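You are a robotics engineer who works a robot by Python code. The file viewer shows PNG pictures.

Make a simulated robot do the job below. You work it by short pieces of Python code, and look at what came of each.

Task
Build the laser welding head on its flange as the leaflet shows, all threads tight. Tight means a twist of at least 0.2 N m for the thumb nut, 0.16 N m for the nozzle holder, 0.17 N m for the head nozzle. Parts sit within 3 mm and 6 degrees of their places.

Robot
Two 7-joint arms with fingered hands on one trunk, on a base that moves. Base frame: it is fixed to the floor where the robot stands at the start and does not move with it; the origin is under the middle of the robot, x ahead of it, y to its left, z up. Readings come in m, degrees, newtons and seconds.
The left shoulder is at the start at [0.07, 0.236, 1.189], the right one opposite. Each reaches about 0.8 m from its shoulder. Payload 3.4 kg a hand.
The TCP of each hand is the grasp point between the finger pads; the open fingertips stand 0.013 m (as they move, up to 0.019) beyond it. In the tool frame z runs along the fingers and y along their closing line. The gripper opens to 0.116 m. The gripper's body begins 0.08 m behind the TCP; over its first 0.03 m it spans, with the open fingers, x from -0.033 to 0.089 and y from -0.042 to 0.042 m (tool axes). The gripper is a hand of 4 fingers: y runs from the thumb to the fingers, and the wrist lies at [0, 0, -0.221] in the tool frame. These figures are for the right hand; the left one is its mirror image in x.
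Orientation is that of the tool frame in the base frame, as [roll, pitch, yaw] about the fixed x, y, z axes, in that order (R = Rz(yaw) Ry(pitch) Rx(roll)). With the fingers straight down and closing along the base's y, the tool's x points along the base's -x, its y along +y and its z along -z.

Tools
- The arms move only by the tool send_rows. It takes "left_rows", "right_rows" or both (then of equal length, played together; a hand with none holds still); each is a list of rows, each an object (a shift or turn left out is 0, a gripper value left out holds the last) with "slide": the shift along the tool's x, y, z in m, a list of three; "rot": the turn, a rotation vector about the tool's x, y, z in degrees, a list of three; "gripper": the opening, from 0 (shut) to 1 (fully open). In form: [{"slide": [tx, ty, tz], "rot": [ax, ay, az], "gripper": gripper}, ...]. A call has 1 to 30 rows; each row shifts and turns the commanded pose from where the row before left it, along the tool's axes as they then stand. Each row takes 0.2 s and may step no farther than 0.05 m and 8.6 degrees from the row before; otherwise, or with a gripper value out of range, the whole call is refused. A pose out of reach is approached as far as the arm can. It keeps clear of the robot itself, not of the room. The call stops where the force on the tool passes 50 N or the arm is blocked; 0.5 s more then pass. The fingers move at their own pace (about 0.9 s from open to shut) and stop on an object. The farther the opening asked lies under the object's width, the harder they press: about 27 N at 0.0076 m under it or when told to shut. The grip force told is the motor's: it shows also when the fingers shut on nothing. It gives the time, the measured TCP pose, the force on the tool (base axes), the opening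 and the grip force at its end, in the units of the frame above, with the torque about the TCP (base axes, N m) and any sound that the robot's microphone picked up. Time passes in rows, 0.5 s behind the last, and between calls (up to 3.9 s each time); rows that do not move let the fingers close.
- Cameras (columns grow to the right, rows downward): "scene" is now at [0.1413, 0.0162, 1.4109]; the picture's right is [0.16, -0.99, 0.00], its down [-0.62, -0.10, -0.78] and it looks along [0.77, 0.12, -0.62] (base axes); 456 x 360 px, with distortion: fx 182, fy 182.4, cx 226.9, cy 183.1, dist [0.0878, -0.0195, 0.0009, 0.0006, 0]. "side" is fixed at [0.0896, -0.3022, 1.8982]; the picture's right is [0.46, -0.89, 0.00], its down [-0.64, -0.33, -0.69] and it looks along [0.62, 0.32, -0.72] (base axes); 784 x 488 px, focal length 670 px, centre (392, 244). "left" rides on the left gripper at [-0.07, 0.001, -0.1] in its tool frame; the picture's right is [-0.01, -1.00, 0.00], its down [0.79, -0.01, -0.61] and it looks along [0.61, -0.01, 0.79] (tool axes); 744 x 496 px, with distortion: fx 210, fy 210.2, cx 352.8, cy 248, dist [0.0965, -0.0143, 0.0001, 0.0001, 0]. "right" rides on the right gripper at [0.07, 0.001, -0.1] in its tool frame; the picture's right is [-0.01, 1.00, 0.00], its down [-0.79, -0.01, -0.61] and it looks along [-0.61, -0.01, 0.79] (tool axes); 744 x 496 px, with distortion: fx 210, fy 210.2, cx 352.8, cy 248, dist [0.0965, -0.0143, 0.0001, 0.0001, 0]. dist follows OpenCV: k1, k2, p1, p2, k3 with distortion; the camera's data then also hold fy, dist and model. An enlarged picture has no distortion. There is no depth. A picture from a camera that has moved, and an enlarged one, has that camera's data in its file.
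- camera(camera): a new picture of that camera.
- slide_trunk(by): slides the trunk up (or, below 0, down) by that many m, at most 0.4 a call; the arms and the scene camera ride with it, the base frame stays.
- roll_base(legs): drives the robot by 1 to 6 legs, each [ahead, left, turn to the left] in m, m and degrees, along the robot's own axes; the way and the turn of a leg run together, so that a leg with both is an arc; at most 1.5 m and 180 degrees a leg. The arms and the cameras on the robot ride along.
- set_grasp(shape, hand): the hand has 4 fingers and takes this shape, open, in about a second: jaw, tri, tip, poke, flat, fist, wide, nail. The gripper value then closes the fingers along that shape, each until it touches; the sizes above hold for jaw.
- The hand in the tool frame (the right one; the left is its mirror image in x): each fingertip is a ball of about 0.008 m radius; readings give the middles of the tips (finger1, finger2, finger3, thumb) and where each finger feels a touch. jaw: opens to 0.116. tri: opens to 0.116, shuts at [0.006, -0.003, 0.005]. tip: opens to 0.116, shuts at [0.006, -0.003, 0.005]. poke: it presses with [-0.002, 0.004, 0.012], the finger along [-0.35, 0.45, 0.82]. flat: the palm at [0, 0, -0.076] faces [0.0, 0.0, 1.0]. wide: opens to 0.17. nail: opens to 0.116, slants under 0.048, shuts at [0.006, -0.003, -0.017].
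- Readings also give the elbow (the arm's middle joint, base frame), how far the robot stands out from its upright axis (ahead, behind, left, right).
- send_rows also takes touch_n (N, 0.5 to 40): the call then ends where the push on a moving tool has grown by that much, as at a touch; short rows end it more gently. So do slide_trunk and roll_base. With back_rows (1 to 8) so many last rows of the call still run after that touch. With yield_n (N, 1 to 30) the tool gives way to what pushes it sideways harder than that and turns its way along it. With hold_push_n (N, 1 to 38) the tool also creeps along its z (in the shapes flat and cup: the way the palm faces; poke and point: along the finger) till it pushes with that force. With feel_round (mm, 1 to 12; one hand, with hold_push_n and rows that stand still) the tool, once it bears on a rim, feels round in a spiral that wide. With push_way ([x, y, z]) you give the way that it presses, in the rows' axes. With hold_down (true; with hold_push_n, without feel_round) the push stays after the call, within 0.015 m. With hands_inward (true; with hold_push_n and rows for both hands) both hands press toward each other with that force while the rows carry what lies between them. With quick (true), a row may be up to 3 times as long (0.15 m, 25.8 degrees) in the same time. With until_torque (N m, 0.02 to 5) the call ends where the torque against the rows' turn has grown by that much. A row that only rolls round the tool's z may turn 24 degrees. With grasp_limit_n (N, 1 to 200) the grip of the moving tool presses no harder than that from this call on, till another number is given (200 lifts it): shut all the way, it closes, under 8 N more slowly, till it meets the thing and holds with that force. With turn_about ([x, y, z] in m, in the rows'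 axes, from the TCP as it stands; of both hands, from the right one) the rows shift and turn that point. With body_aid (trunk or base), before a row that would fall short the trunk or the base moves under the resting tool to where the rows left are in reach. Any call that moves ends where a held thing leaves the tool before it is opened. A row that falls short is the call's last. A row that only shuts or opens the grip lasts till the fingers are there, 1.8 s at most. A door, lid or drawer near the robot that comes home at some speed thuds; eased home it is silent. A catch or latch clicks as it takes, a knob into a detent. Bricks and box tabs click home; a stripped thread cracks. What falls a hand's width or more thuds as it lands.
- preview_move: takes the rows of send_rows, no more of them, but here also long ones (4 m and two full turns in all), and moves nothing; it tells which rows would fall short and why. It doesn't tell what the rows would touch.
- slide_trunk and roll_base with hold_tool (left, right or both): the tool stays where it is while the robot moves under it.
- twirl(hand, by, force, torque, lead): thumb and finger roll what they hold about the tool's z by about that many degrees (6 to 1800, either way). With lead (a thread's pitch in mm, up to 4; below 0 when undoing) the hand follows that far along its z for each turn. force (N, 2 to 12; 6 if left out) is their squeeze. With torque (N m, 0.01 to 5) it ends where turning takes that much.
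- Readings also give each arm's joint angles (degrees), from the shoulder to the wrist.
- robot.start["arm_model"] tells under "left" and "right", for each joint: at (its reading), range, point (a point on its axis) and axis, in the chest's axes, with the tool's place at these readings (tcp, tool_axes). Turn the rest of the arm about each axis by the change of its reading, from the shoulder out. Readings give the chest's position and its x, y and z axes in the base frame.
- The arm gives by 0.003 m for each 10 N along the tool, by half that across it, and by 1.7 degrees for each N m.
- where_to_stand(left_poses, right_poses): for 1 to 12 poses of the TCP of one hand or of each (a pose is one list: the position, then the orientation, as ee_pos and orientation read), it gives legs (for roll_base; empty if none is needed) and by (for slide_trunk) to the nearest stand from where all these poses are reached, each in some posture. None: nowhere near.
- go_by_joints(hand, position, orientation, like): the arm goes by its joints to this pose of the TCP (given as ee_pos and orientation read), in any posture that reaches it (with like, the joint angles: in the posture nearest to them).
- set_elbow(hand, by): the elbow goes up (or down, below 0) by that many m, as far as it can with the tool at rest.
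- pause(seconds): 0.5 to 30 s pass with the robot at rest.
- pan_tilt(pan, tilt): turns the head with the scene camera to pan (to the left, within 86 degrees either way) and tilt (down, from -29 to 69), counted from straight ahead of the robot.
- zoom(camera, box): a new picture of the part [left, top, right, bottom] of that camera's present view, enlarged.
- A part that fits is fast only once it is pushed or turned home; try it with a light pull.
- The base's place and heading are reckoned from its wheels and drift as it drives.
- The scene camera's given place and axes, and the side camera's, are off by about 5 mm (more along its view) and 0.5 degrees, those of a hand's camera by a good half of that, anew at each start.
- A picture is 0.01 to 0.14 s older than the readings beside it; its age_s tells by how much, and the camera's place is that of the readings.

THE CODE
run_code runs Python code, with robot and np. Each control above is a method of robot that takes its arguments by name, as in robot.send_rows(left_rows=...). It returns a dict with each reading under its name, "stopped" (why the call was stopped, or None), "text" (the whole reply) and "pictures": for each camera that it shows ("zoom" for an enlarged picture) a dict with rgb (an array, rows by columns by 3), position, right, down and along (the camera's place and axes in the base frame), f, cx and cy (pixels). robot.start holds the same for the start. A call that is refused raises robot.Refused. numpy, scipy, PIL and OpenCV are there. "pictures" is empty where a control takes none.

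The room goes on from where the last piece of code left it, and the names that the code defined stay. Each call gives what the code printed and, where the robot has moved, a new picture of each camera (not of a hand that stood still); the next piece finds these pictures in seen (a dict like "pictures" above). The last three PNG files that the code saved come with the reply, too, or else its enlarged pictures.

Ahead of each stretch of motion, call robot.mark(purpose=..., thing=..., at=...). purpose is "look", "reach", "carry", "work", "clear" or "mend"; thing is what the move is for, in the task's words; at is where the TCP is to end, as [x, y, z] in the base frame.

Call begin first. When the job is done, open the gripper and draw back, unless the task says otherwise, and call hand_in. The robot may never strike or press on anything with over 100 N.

Request:
begin()

```text
The code runs in /workdir/runs/start0.
time: 0.0
left_ee_pos: [0.373, 0.3983, 1.0976]
left_orientation: [-180.0, 0.0, 180.0]
left_force: [-0.6, 0.2, 0.7]
left_wrist_torque: [0.02, 0.02, -0.01]
left_finger_gap: 0.1157
left_gripper_force: 0.0
left_shape: jaw
left_fingertips: [[-0.0182, 0.066, 0.0048], [0.0178, 0.0666, 0.0045], [0.0193, -0.0657, 0.0047], [-0.0195, -0.0667, 0.0054]]
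left_joint angles: [59.4, 84.3, -33.3, 113.6, -81.8, 115.0, -60.3]
left_elbow: [0.1208, 0.5087, 1.1871]
right_ee_pos: [0.4795, -0.0042, 1.1026]
right_orientation: [-180.0, -0.2, 179.9]
right_force: [-0.2, -0.5, 0.1]
right_wrist_torque: [0.03, 0.05, -0.03]
right_finger_gap: 0.116
right_gripper_force: 0.0
right_shape: jaw
right_fingertips: [[0.0188, 0.0655, 0.0053], [-0.0189, 0.0663, 0.0047], [-0.0185, -0.0661, 0.0059], [0.0193, -0.0656, 0.0051]]
right_joint angles: [96.9, 11.0, -74.3, 77.2, -87.1, 108.0, 157.6]
right_elbow: [0.3402, -0.2611, 1.2313]
trunk travel left (down, up): [-0.696, 0.244]
robot x, y, heading: [-0.0018, -0.0026, -0.2]
stands out: [0.526, 0.263, 0.573, 0.329]
chest position: [0.0027, 0.0007, 1.1898]
chest axes: [[1.0, 0.0, -0.0026], [0.0, 1.0, -0.0015], [0.0026, 0.0015, 1.0]]
head pan, tilt: [9.1, 38.4]
at 0 s; pictures: scene, right, left, side
```

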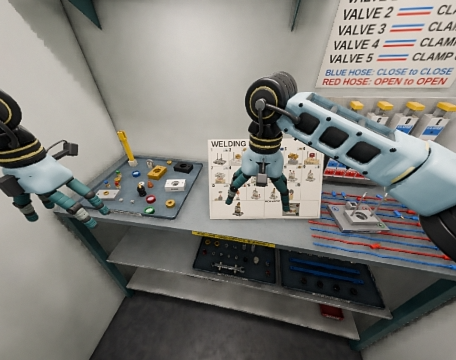

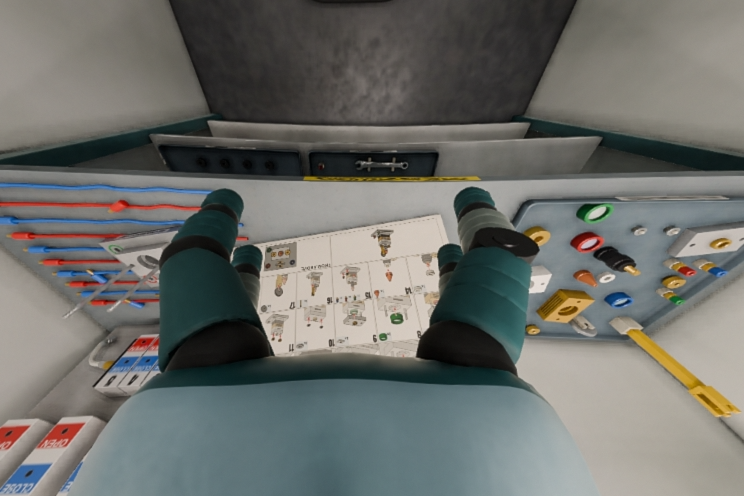

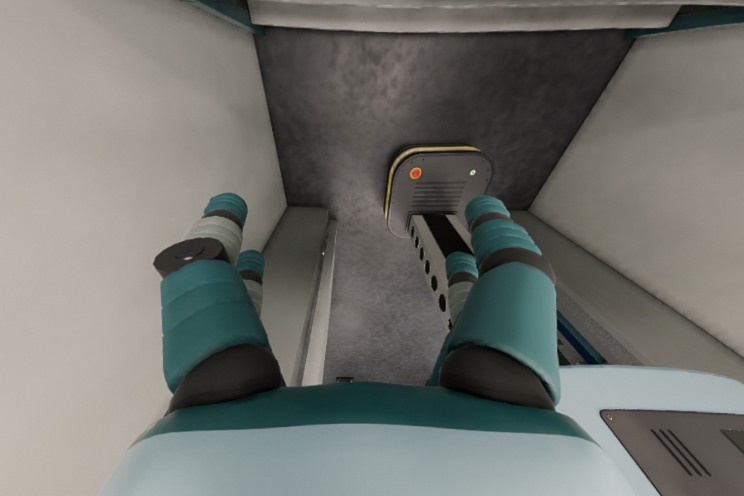

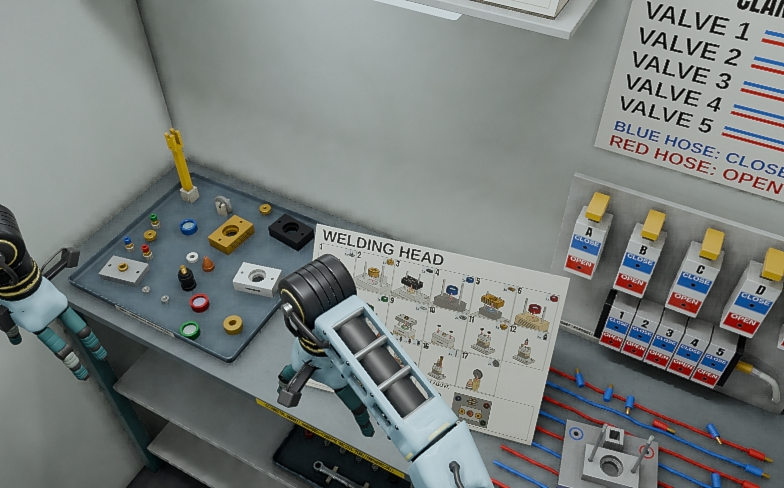

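```python
from PIL import Image
def save(p,name,scale=1):
    im=Image.fromarray(p['rgb'] if isinstance(p,dict) else p)
    if scale!=1: im=im.resize((int(im.width*scale),int(im.height*scale)),Image.LANCZOS)
    im.save(name)
r=robot.zoom(camera='side',box=[300,215,580,450]); save(r['pictures']['zoom'],'a.png'); print(r['text'])
r=robot.zoom(camera='side',box=[60,120,330,370]); save(r['pictures']['zoom'],'b.png'); print(r['text'])
r=robot.zoom(camera='right',box=[230,200,470,370]); save(r['pictures']['zoom'],'c.png'); print(r['text'])
print(robot.start.keys())
print(robot.start['arm_model'])
```

```text
2.08 times; it has an f, cx and cy of its own
1.95 times; it has an f, cx and cy of its own
3.01 times; it has an f, cx and cy of its own
dict_keys(['stopped', 'text', 'time', 'left_ee_pos', 'left_orientation', 'left_force', 'left_wrist_torque', 'left_finger_gap', 'left_gripper_force', 'left_shape', 'left_fingertips', 'left_joint angles', 'left_elbow', 'right_ee_pos', 'right_orientation', 'right_force', 'right_wrist_torque', 'right_finger_gap', 'right_gripper_force', 'right_shape', 'right_fingertips', 'right_joint angles', 'right_elbow', 'trunk travel left (down, up)', 'robot x, y, heading', 'stands out', 'chest position', 'chest axes', 'head pan, tilt', 'pictures', 'arm_model'])
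{'left': {'at': [59.38, 84.31, -33.29, 113.64, -81.8, 115.04, -60.32], 'range': [[-66.0, 170.0], [-23.0, 147.0], [-147.0, 147.0], [2.0, 144.0], [-164.0, 164.0], [-115.0, 115.0], [-172.0, 172.0]], 'point': [[0.067, 0.1674, 0.0005], [0.067, 0.2343, 0.0006], [0.074, 0.316, -0.0034], [0.116, 0.5049, 0.0], [0.2048, 0.4868, 0.0451], [0.3669, 0.394, 0.1329], [0.3671, 0.3941, 0.0779]], 'axis': [[0.0, -1.0, -0.0015], [0.5072, -0.0013, 0.8618], [-0.0855, -0.9951, 0.0488], [0.4384, -0.0816, -0.8951], [-0.7853, 0.4496, -0.4256], [0.4952, 0.8688, 0.004], [-0.0043, -0.0021, 1.0]], 'slides': [False, False, False, False, False, False, False], 'tcp': [0.3678, 0.3945, -0.0885], 'tool_axes': [[-1.0, 0.0, -0.0043], [0.0, 1.0, 0.0021], [0.0043, 0.0021, -1.0]]}, 'right': {'at': [96.87, 11.0, -74.27, 77.24, -87.05, 107.99, 157.64], 'range': [[-66.0, 170.0], [-23.0, 147.0], [-147.0, 147.0], [2.0, 144.0], [-164.0, 164.0], [-115.0, 115.0], [-172.0, 172.0]], 'point': [[0.067, -0.1709, 0.0], [0.067, -0.2378, -0.0001], [0.1469, -0.2535, 0.0097], [0.3377, -0.263, 0.041], [0.399, -0.1889, 0.0728], [0.4735, -0.0076, 0.1373], [0.4737, -0.0074, 0.0823]], 'axis': [[0.0, -1.0, -0.0015], [0.1221, 0.0015, -0.9925], [0.9743, -0.191, 0.1196], [-0.1689, -0.2676, 0.9486], [0.3607, 0.8789, 0.3122], [-0.9247, 0.3806, -0.0031], [0.0042, 0.0021, -1.0]], 'slides': [False, False, False, False, False, False, False], 'tcp': [0.4744, -0.0071, -0.0842], 'tool_axes': [[-1.0, 0.0002, -0.0042], [0.0002, 1.0, 0.0021], [0.0042, 0.0021, -1.0]]}}
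at 0 s; pictures: a.png, b.png, c.png
```

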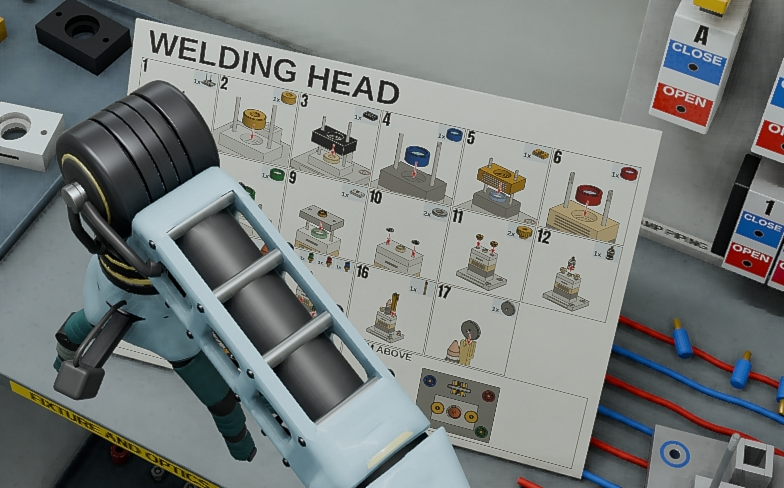

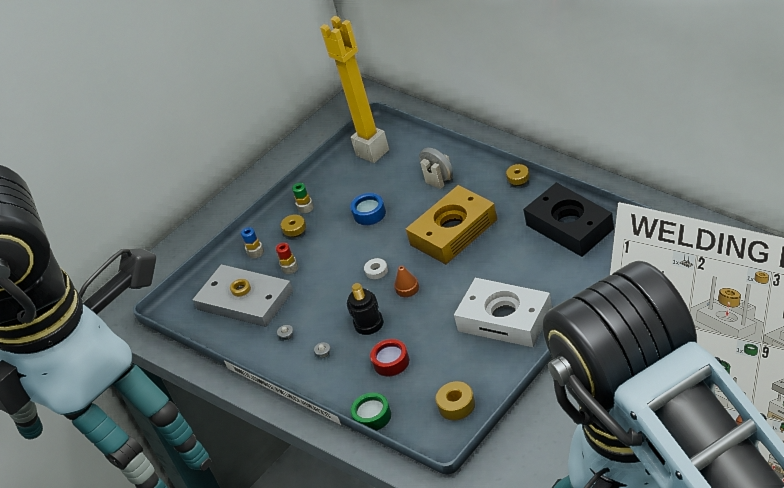

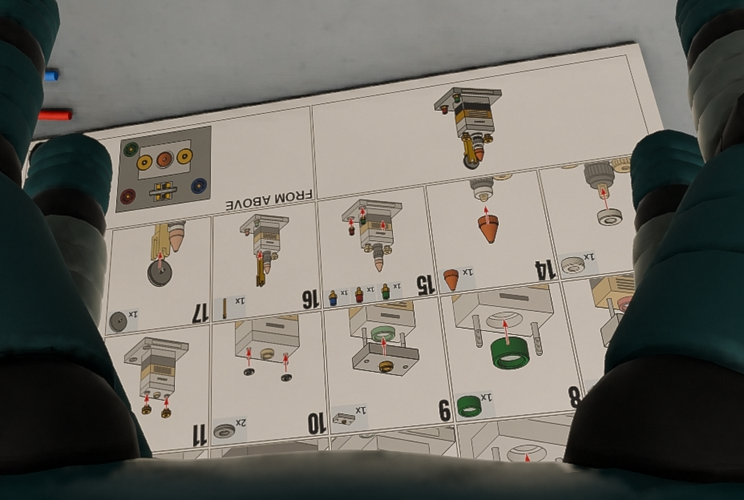

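```python
def Z(cam,box,name,rot=0,scale=1):
    r=robot.zoom(camera=cam,box=box); p=r['pictures']['zoom']
    im=Image.fromarray(p['rgb'])
    if rot: im=im.rotate(rot,expand=True)
    if scale!=1: im=im.resize((int(im.width*scale),int(im.height*scale)),Image.LANCZOS)
    im.save(name); return p
Z('side',[320,240,450,321],'a.png',scale=1.5)
Z('side',[430,262,560,343],'b.png',scale=1.5)
Z('side',[420,320,550,401],'c.png',scale=1.5)
```

```text
at 0 s; pictures: a.png, b.png, c.png
```

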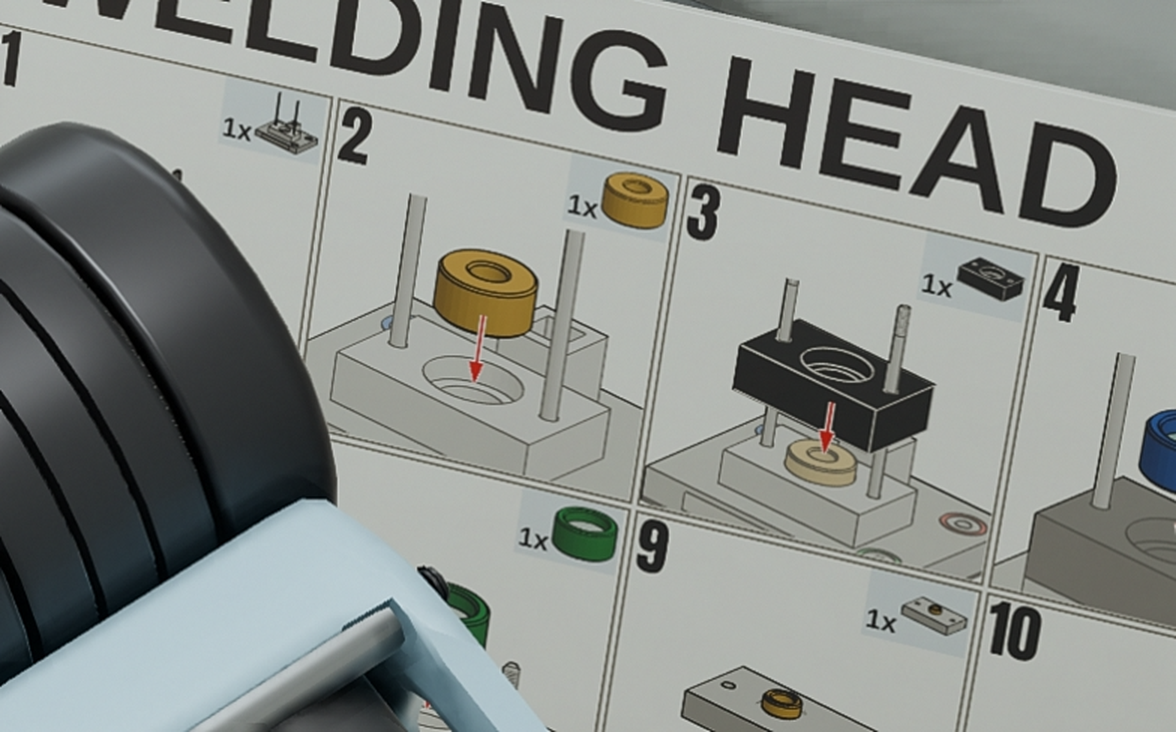

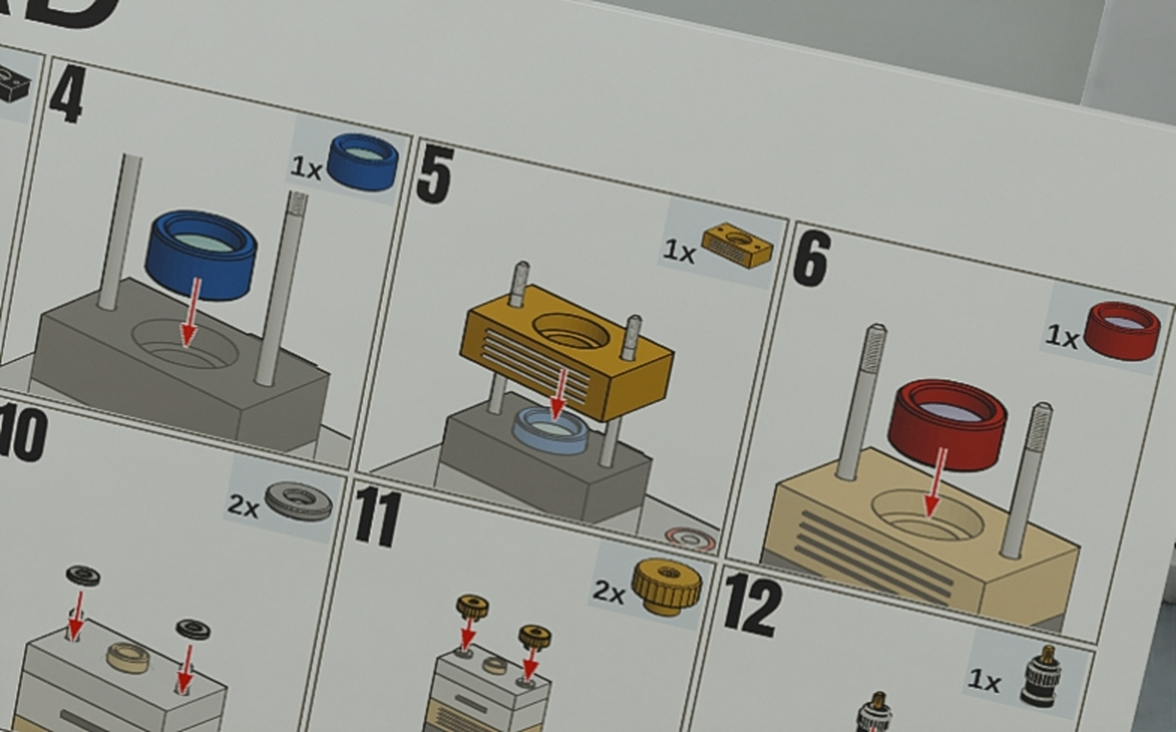

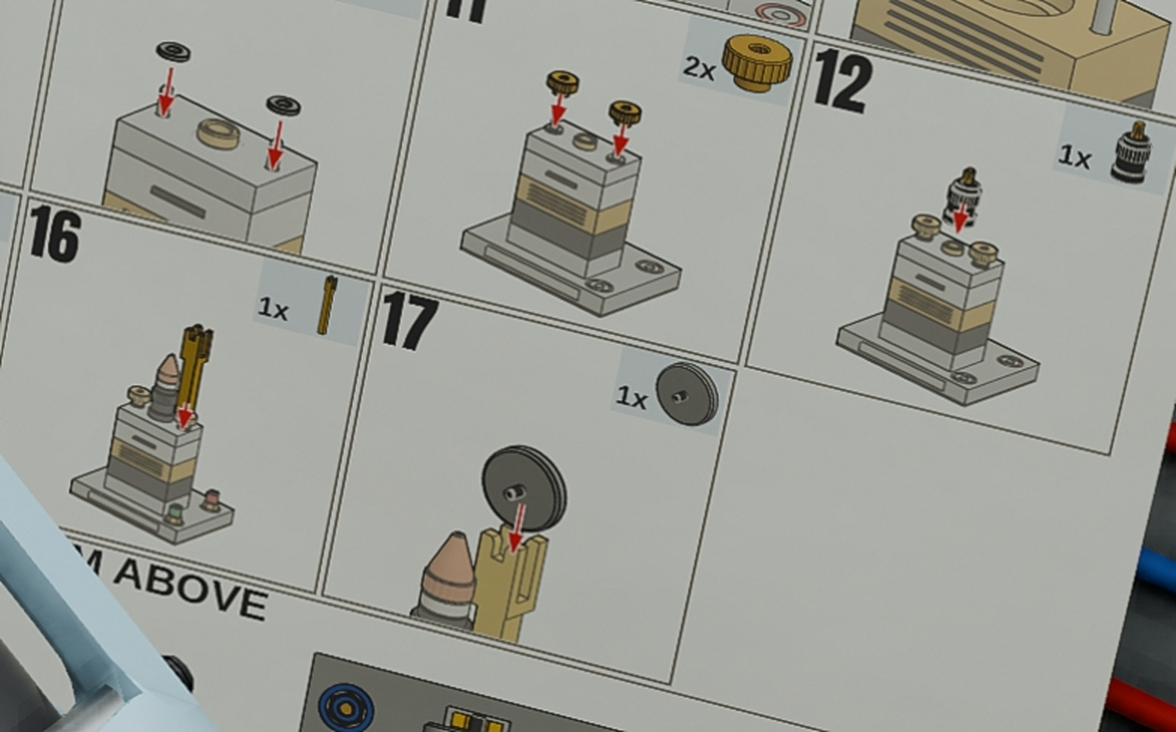

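```python
Z('right',[340,272,464,355],'a.png',180,1.5)
Z('right',[255,285,379,368],'b.png',180,1.5)
Z('right',[250,230,374,313],'c.png',180,1.5)
```

```text
at 0 s; pictures: a.png, b.png, c.png
```

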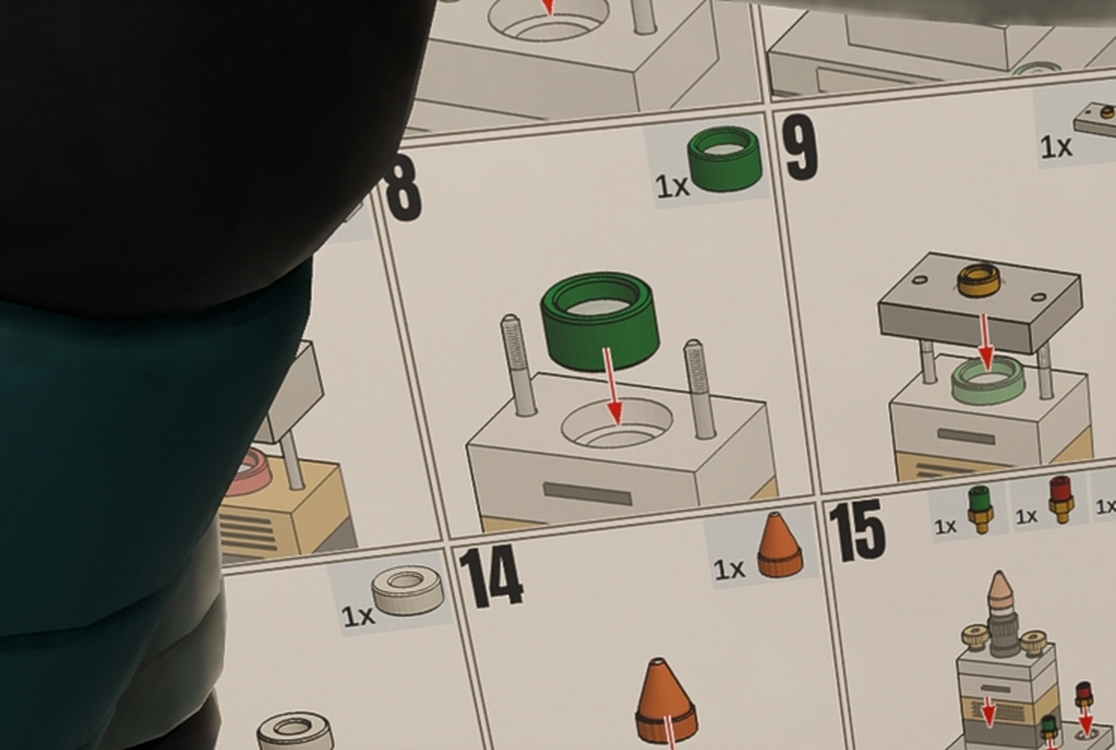

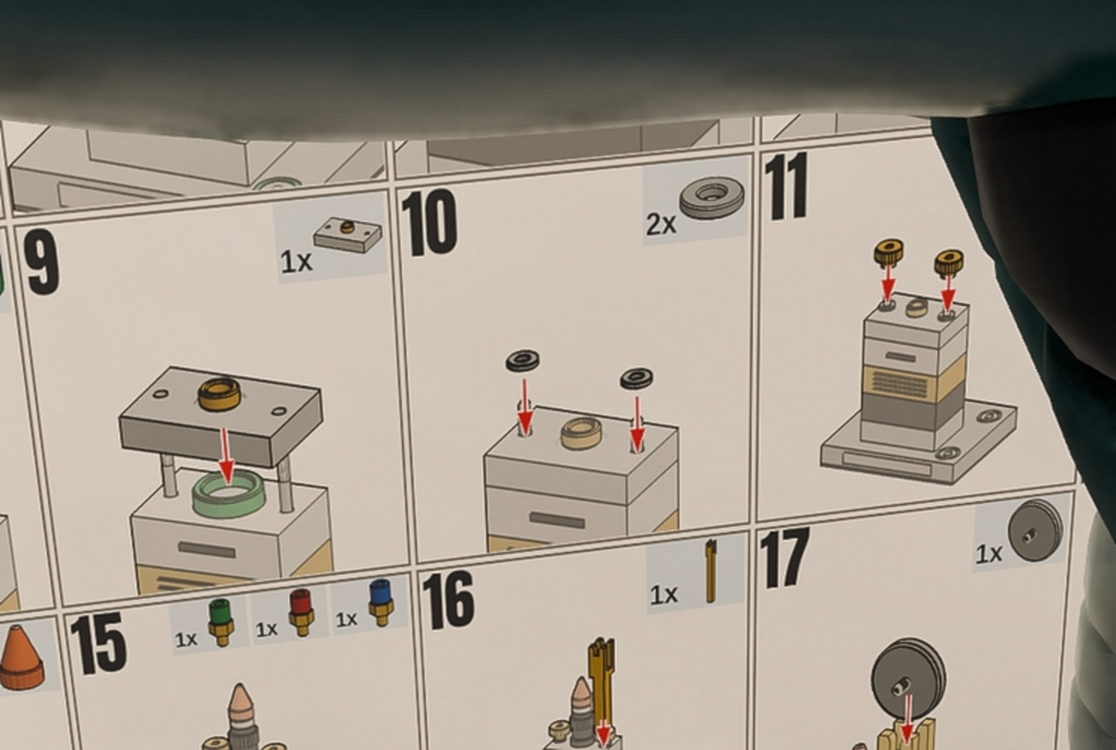

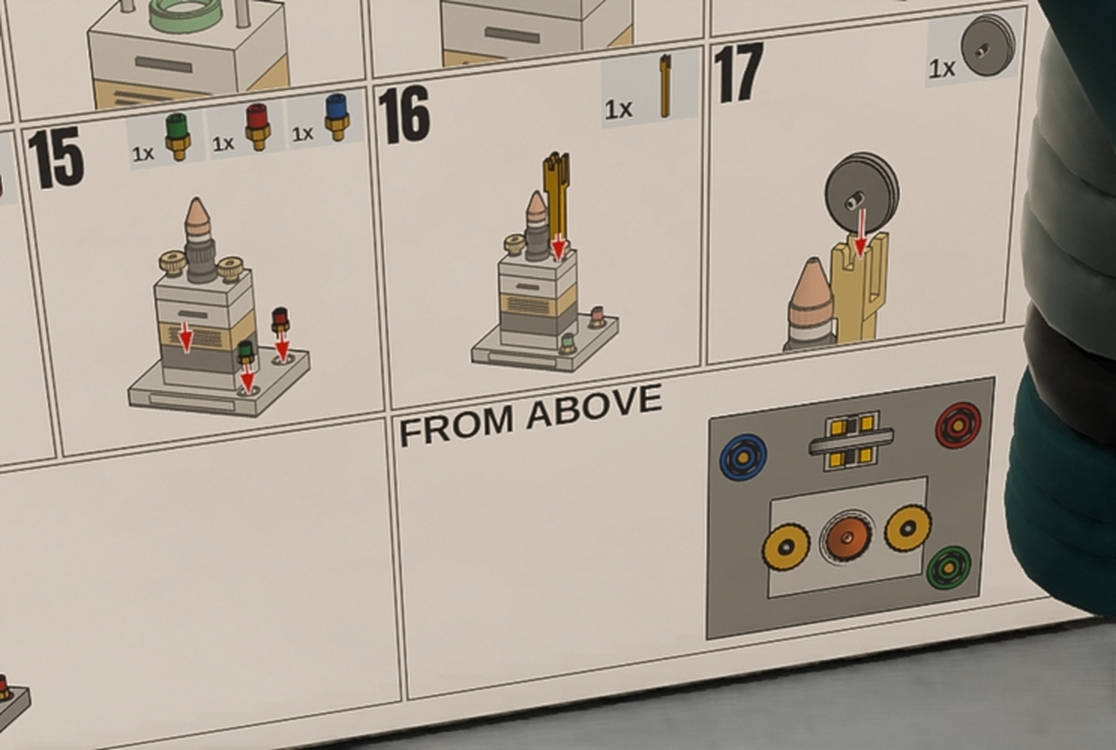

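```python
Z('right',[345,215,469,298],'a.png',180,1.5)
Z('side',[540,400,670,488],'b.png',0,1.5)
Z('scene',[320,180,396,240],'c.png',0,2)
```

```text
at 0 s; pictures: a.png, b.png, c.png
```

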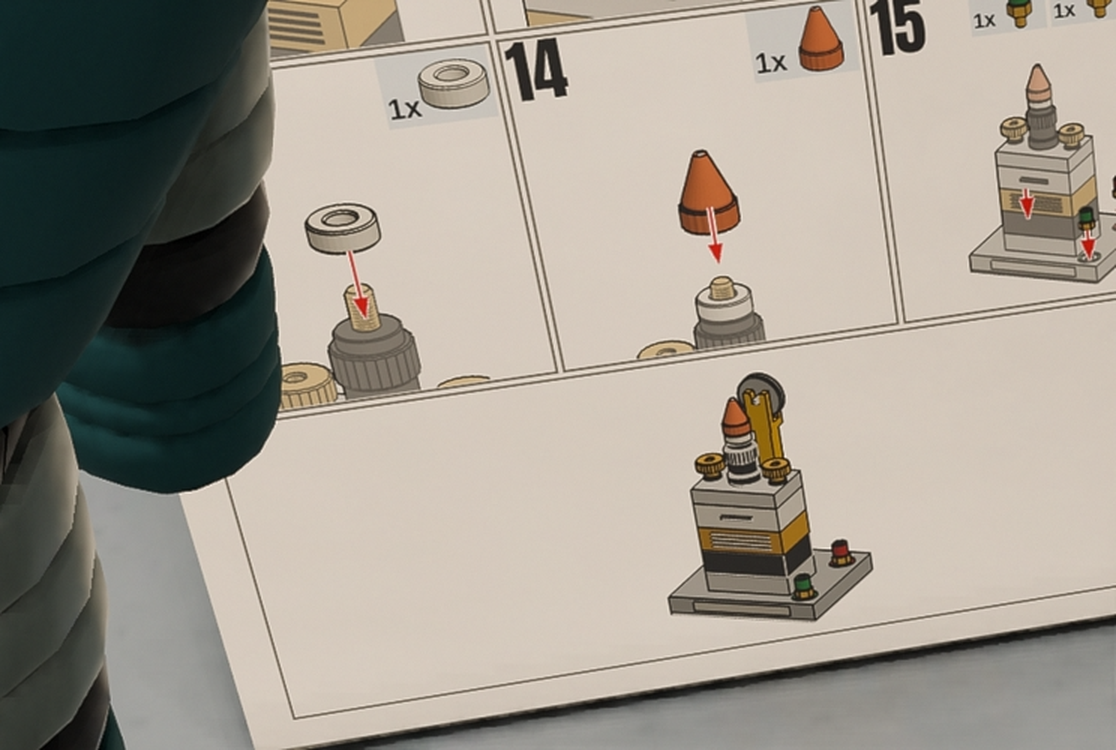

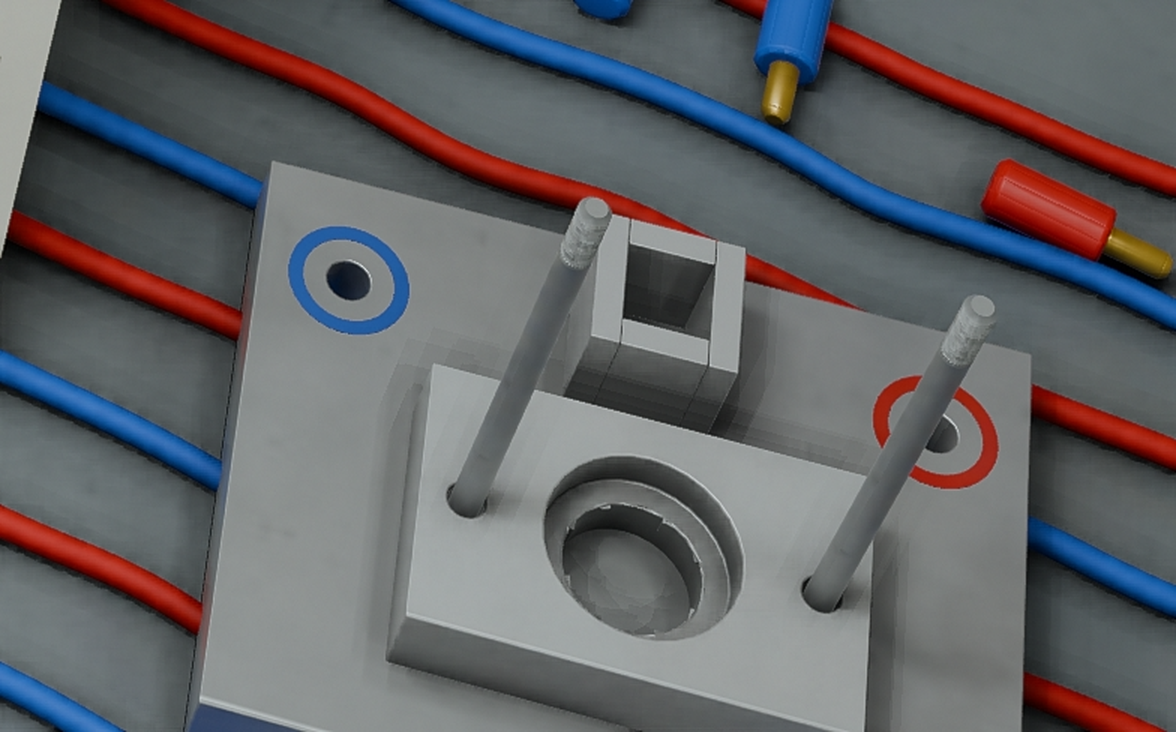

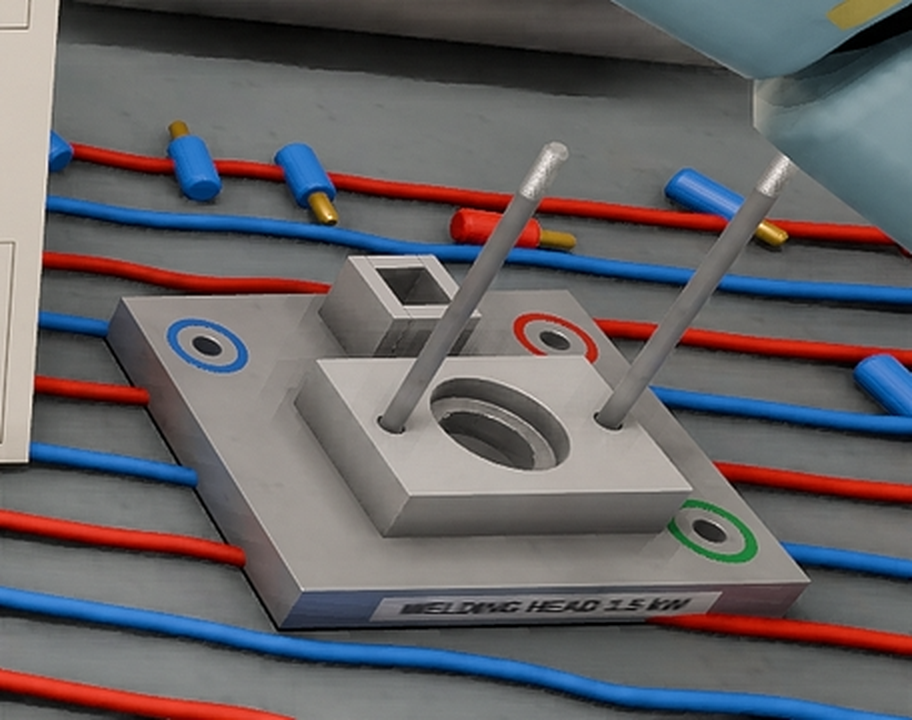

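```python
Z('side',[90,220,220,301],'a.png',0,1.5)
Z('side',[135,120,295,250],'b.png',0,1.5)
Z('side',[160,250,290,345],'c.png',0,1.5)
```

```text
at 0 s; pictures: a.png, b.png, c.png
```

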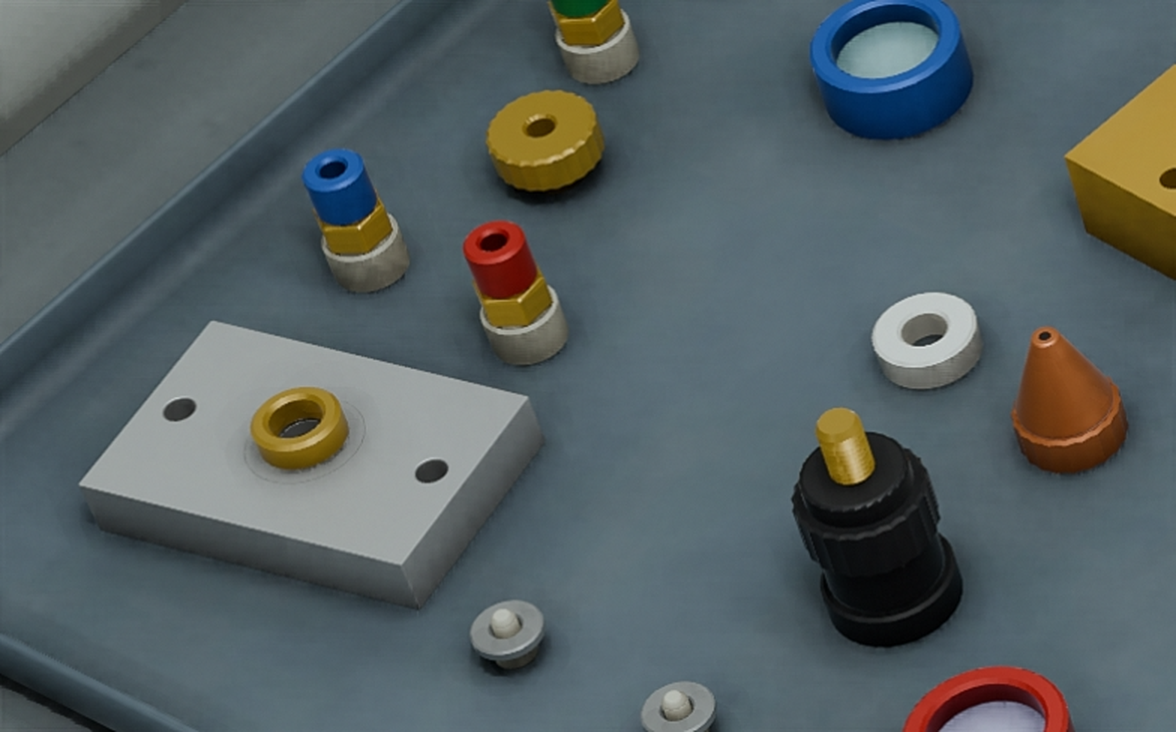

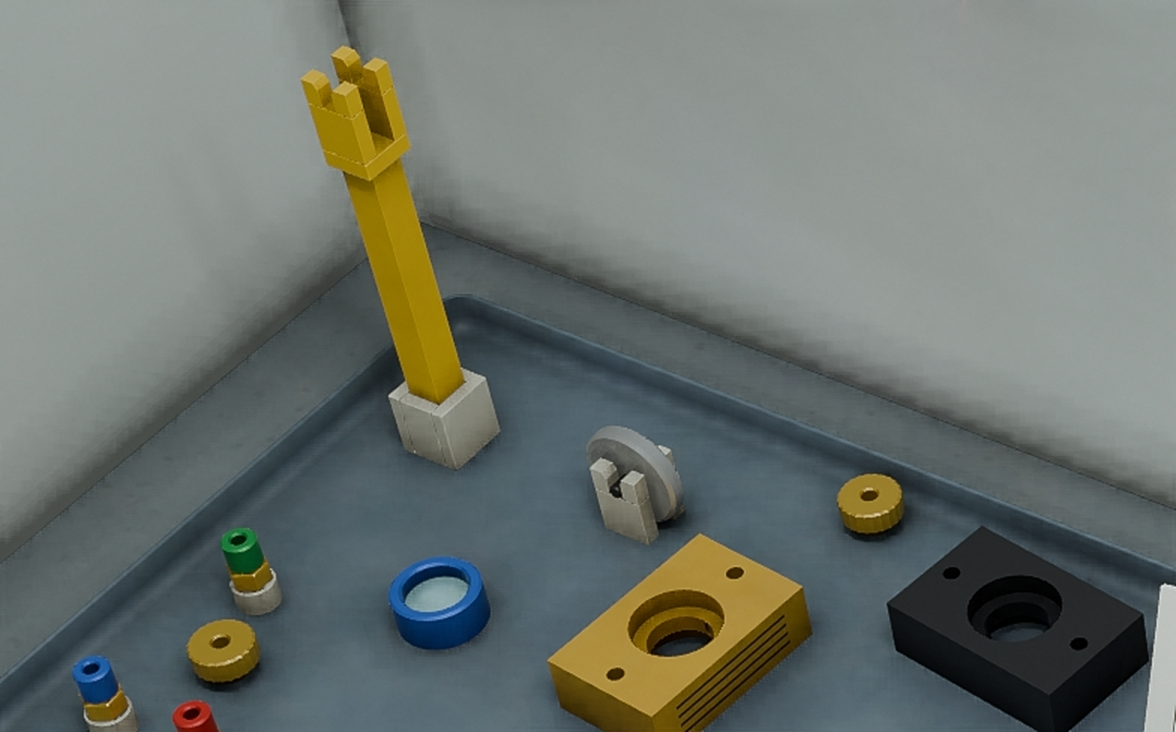

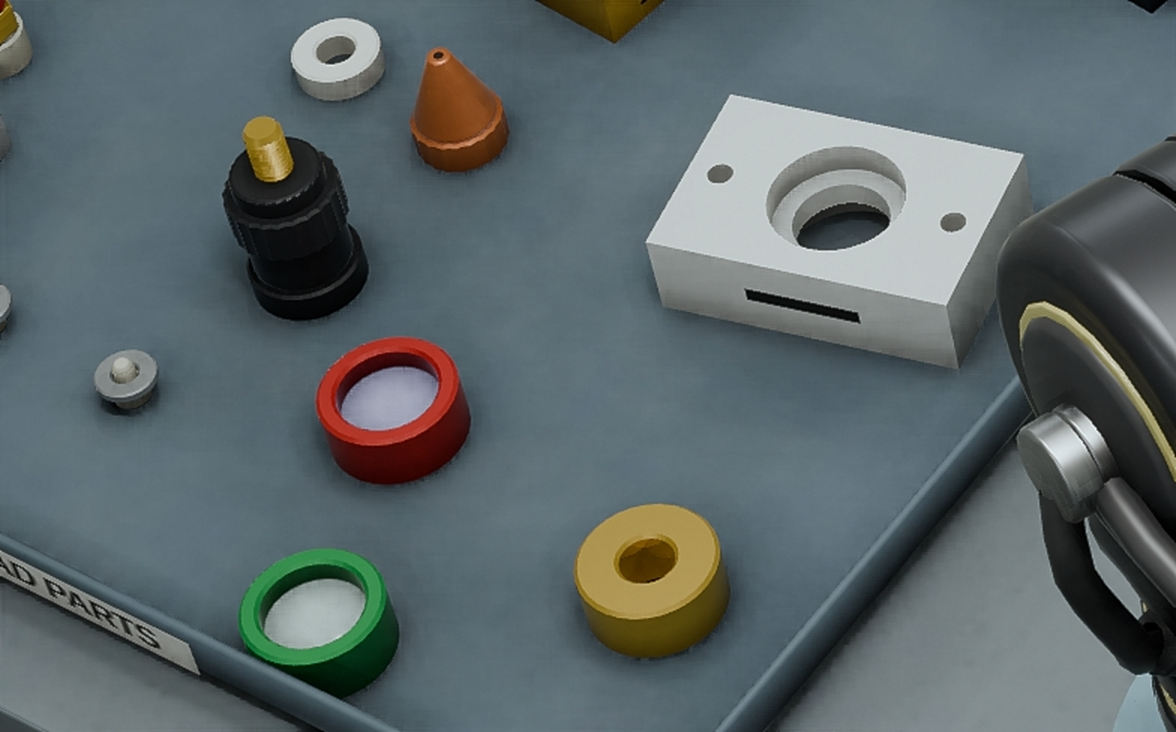

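```python
for k,p in robot.start['pictures'].items():
    print(k,{a:(b if a!='rgb' else b.shape) for a,b in p.items()})
p=Z('scene',[85,120,215,225],'a.png',0,2)
print({a:(b if a!='rgb' else b.shape) for a,b in p.items()})
S0=p
p=Z('right',[480,170,744,430],'b.png',0,2); R0=p
print({a:(b if a!='rgb' else b.shape) for a,b in p.items()})
p=Z('side',[60,120,330,370],'c.png',0,2); D0=p
print({a:(b if a!='rgb' else b.shape) for a,b in p.items()})
```

```text
scene {'position': array([0.1413, 0.0162, 1.4109]), 'right': array([ 0.1588, -0.9873,  0.001 ]), 'down': array([-0.6156, -0.0999, -0.7817]), 'along': array([ 0.7718,  0.1235, -0.6237]), 'f': 182.0, 'cx': 226.9, 'cy': 183.1, 'fy': 182.4, 'dist': array([ 0.0878, -0.0195,  0.0009,  0.0006,  0.    ]), 'model': 'radial', 'age_s': 0.024, 'rgb': (360, 456, 3)}
right {'position': array([ 0.4087, -0.0023,  1.2042]), 'right': array([ 8.5e-03,  1.0e+00, -6.0e-04]), 'down': array([ 0.7956, -0.0064,  0.6057]), 'along': array([ 0.6057, -0.0056, -0.7956]), 'f': 210.0, 'cx': 352.8, 'cy': 248.0, 'fy': 210.2, 'dist': array([ 0.0965, -0.0143,  0.0001,  0.0001,  0.    ]), 'model': 'radial', 'age_s': 0.048, 'rgb': (496, 744, 3)}
left {'position': array([0.4412, 0.3981, 1.1968]), 'right': array([ 9.4e-03, -1.0e+00,  5.0e-04]), 'down': array([-0.7933, -0.0072,  0.6088]), 'along': array([-0.6087, -0.0061, -0.7934]), 'f': 210.0, 'cx': 352.8, 'cy': 248.0, 'fy': 210.2, 'dist': array([ 0.0965, -0.0143,  0.0001,  0.0001,  0.    ]), 'model': 'radial', 'age_s': 0.013, 'rgb': (496, 744, 3)}
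side {'position': array([ 0.0896, -0.3022,  1.8982]), 'right': array([ 0.4586, -0.8887,  0.    ]), 'down': array([-0.6395, -0.33  , -0.6943]), 'along': array([ 0.617 ,  0.3184, -0.7197]), 'f': 670.4, 'cx': 392.0, 'cy': 244.0, 'age_s': 0.112, 'rgb': (488, 784, 3)}
{'position': array([0.1413, 0.0162, 1.4109]), 'right': array([ 0.1588, -0.9873,  0.001 ]), 'down': array([-0.6156, -0.0999, -0.7817]), 'along': array([ 0.7718,  0.1235, -0.6237]), 'f': 629.8, 'cx': 483.9, 'cy': 215.7, 'age_s': 0.024, 'rgb': (360, 456, 3)}
{'position': array([ 0.4087, -0.0023,  1.2042]), 'right': array([ 8.5e-03,  1.0e+00, -6.0e-04]), 'down': array([ 0.7956, -0.0064,  0.6057]), 'along': array([ 0.6057, -0.0056, -0.7956]), 'f': 432.0, 'cx': 43.3, 'cy': 153.8, 'age_s': 0.048, 'rgb': (500, 744, 3)}
{'position': array([ 0.0896, -0.3022,  1.8982]), 'right': array([ 0.4586, -0.8887,  0.    ]), 'down': array([-0.6395, -0.33  , -0.6943]), 'along': array([ 0.617 ,  0.3184, -0.7197]), 'f': 1308.6, 'cx': 765.2, 'cy': 242.0, 'age_s': 0.112, 'rgb': (488, 784, 3)}
at 0 s; pictures: a.png, b.png, c.png
```

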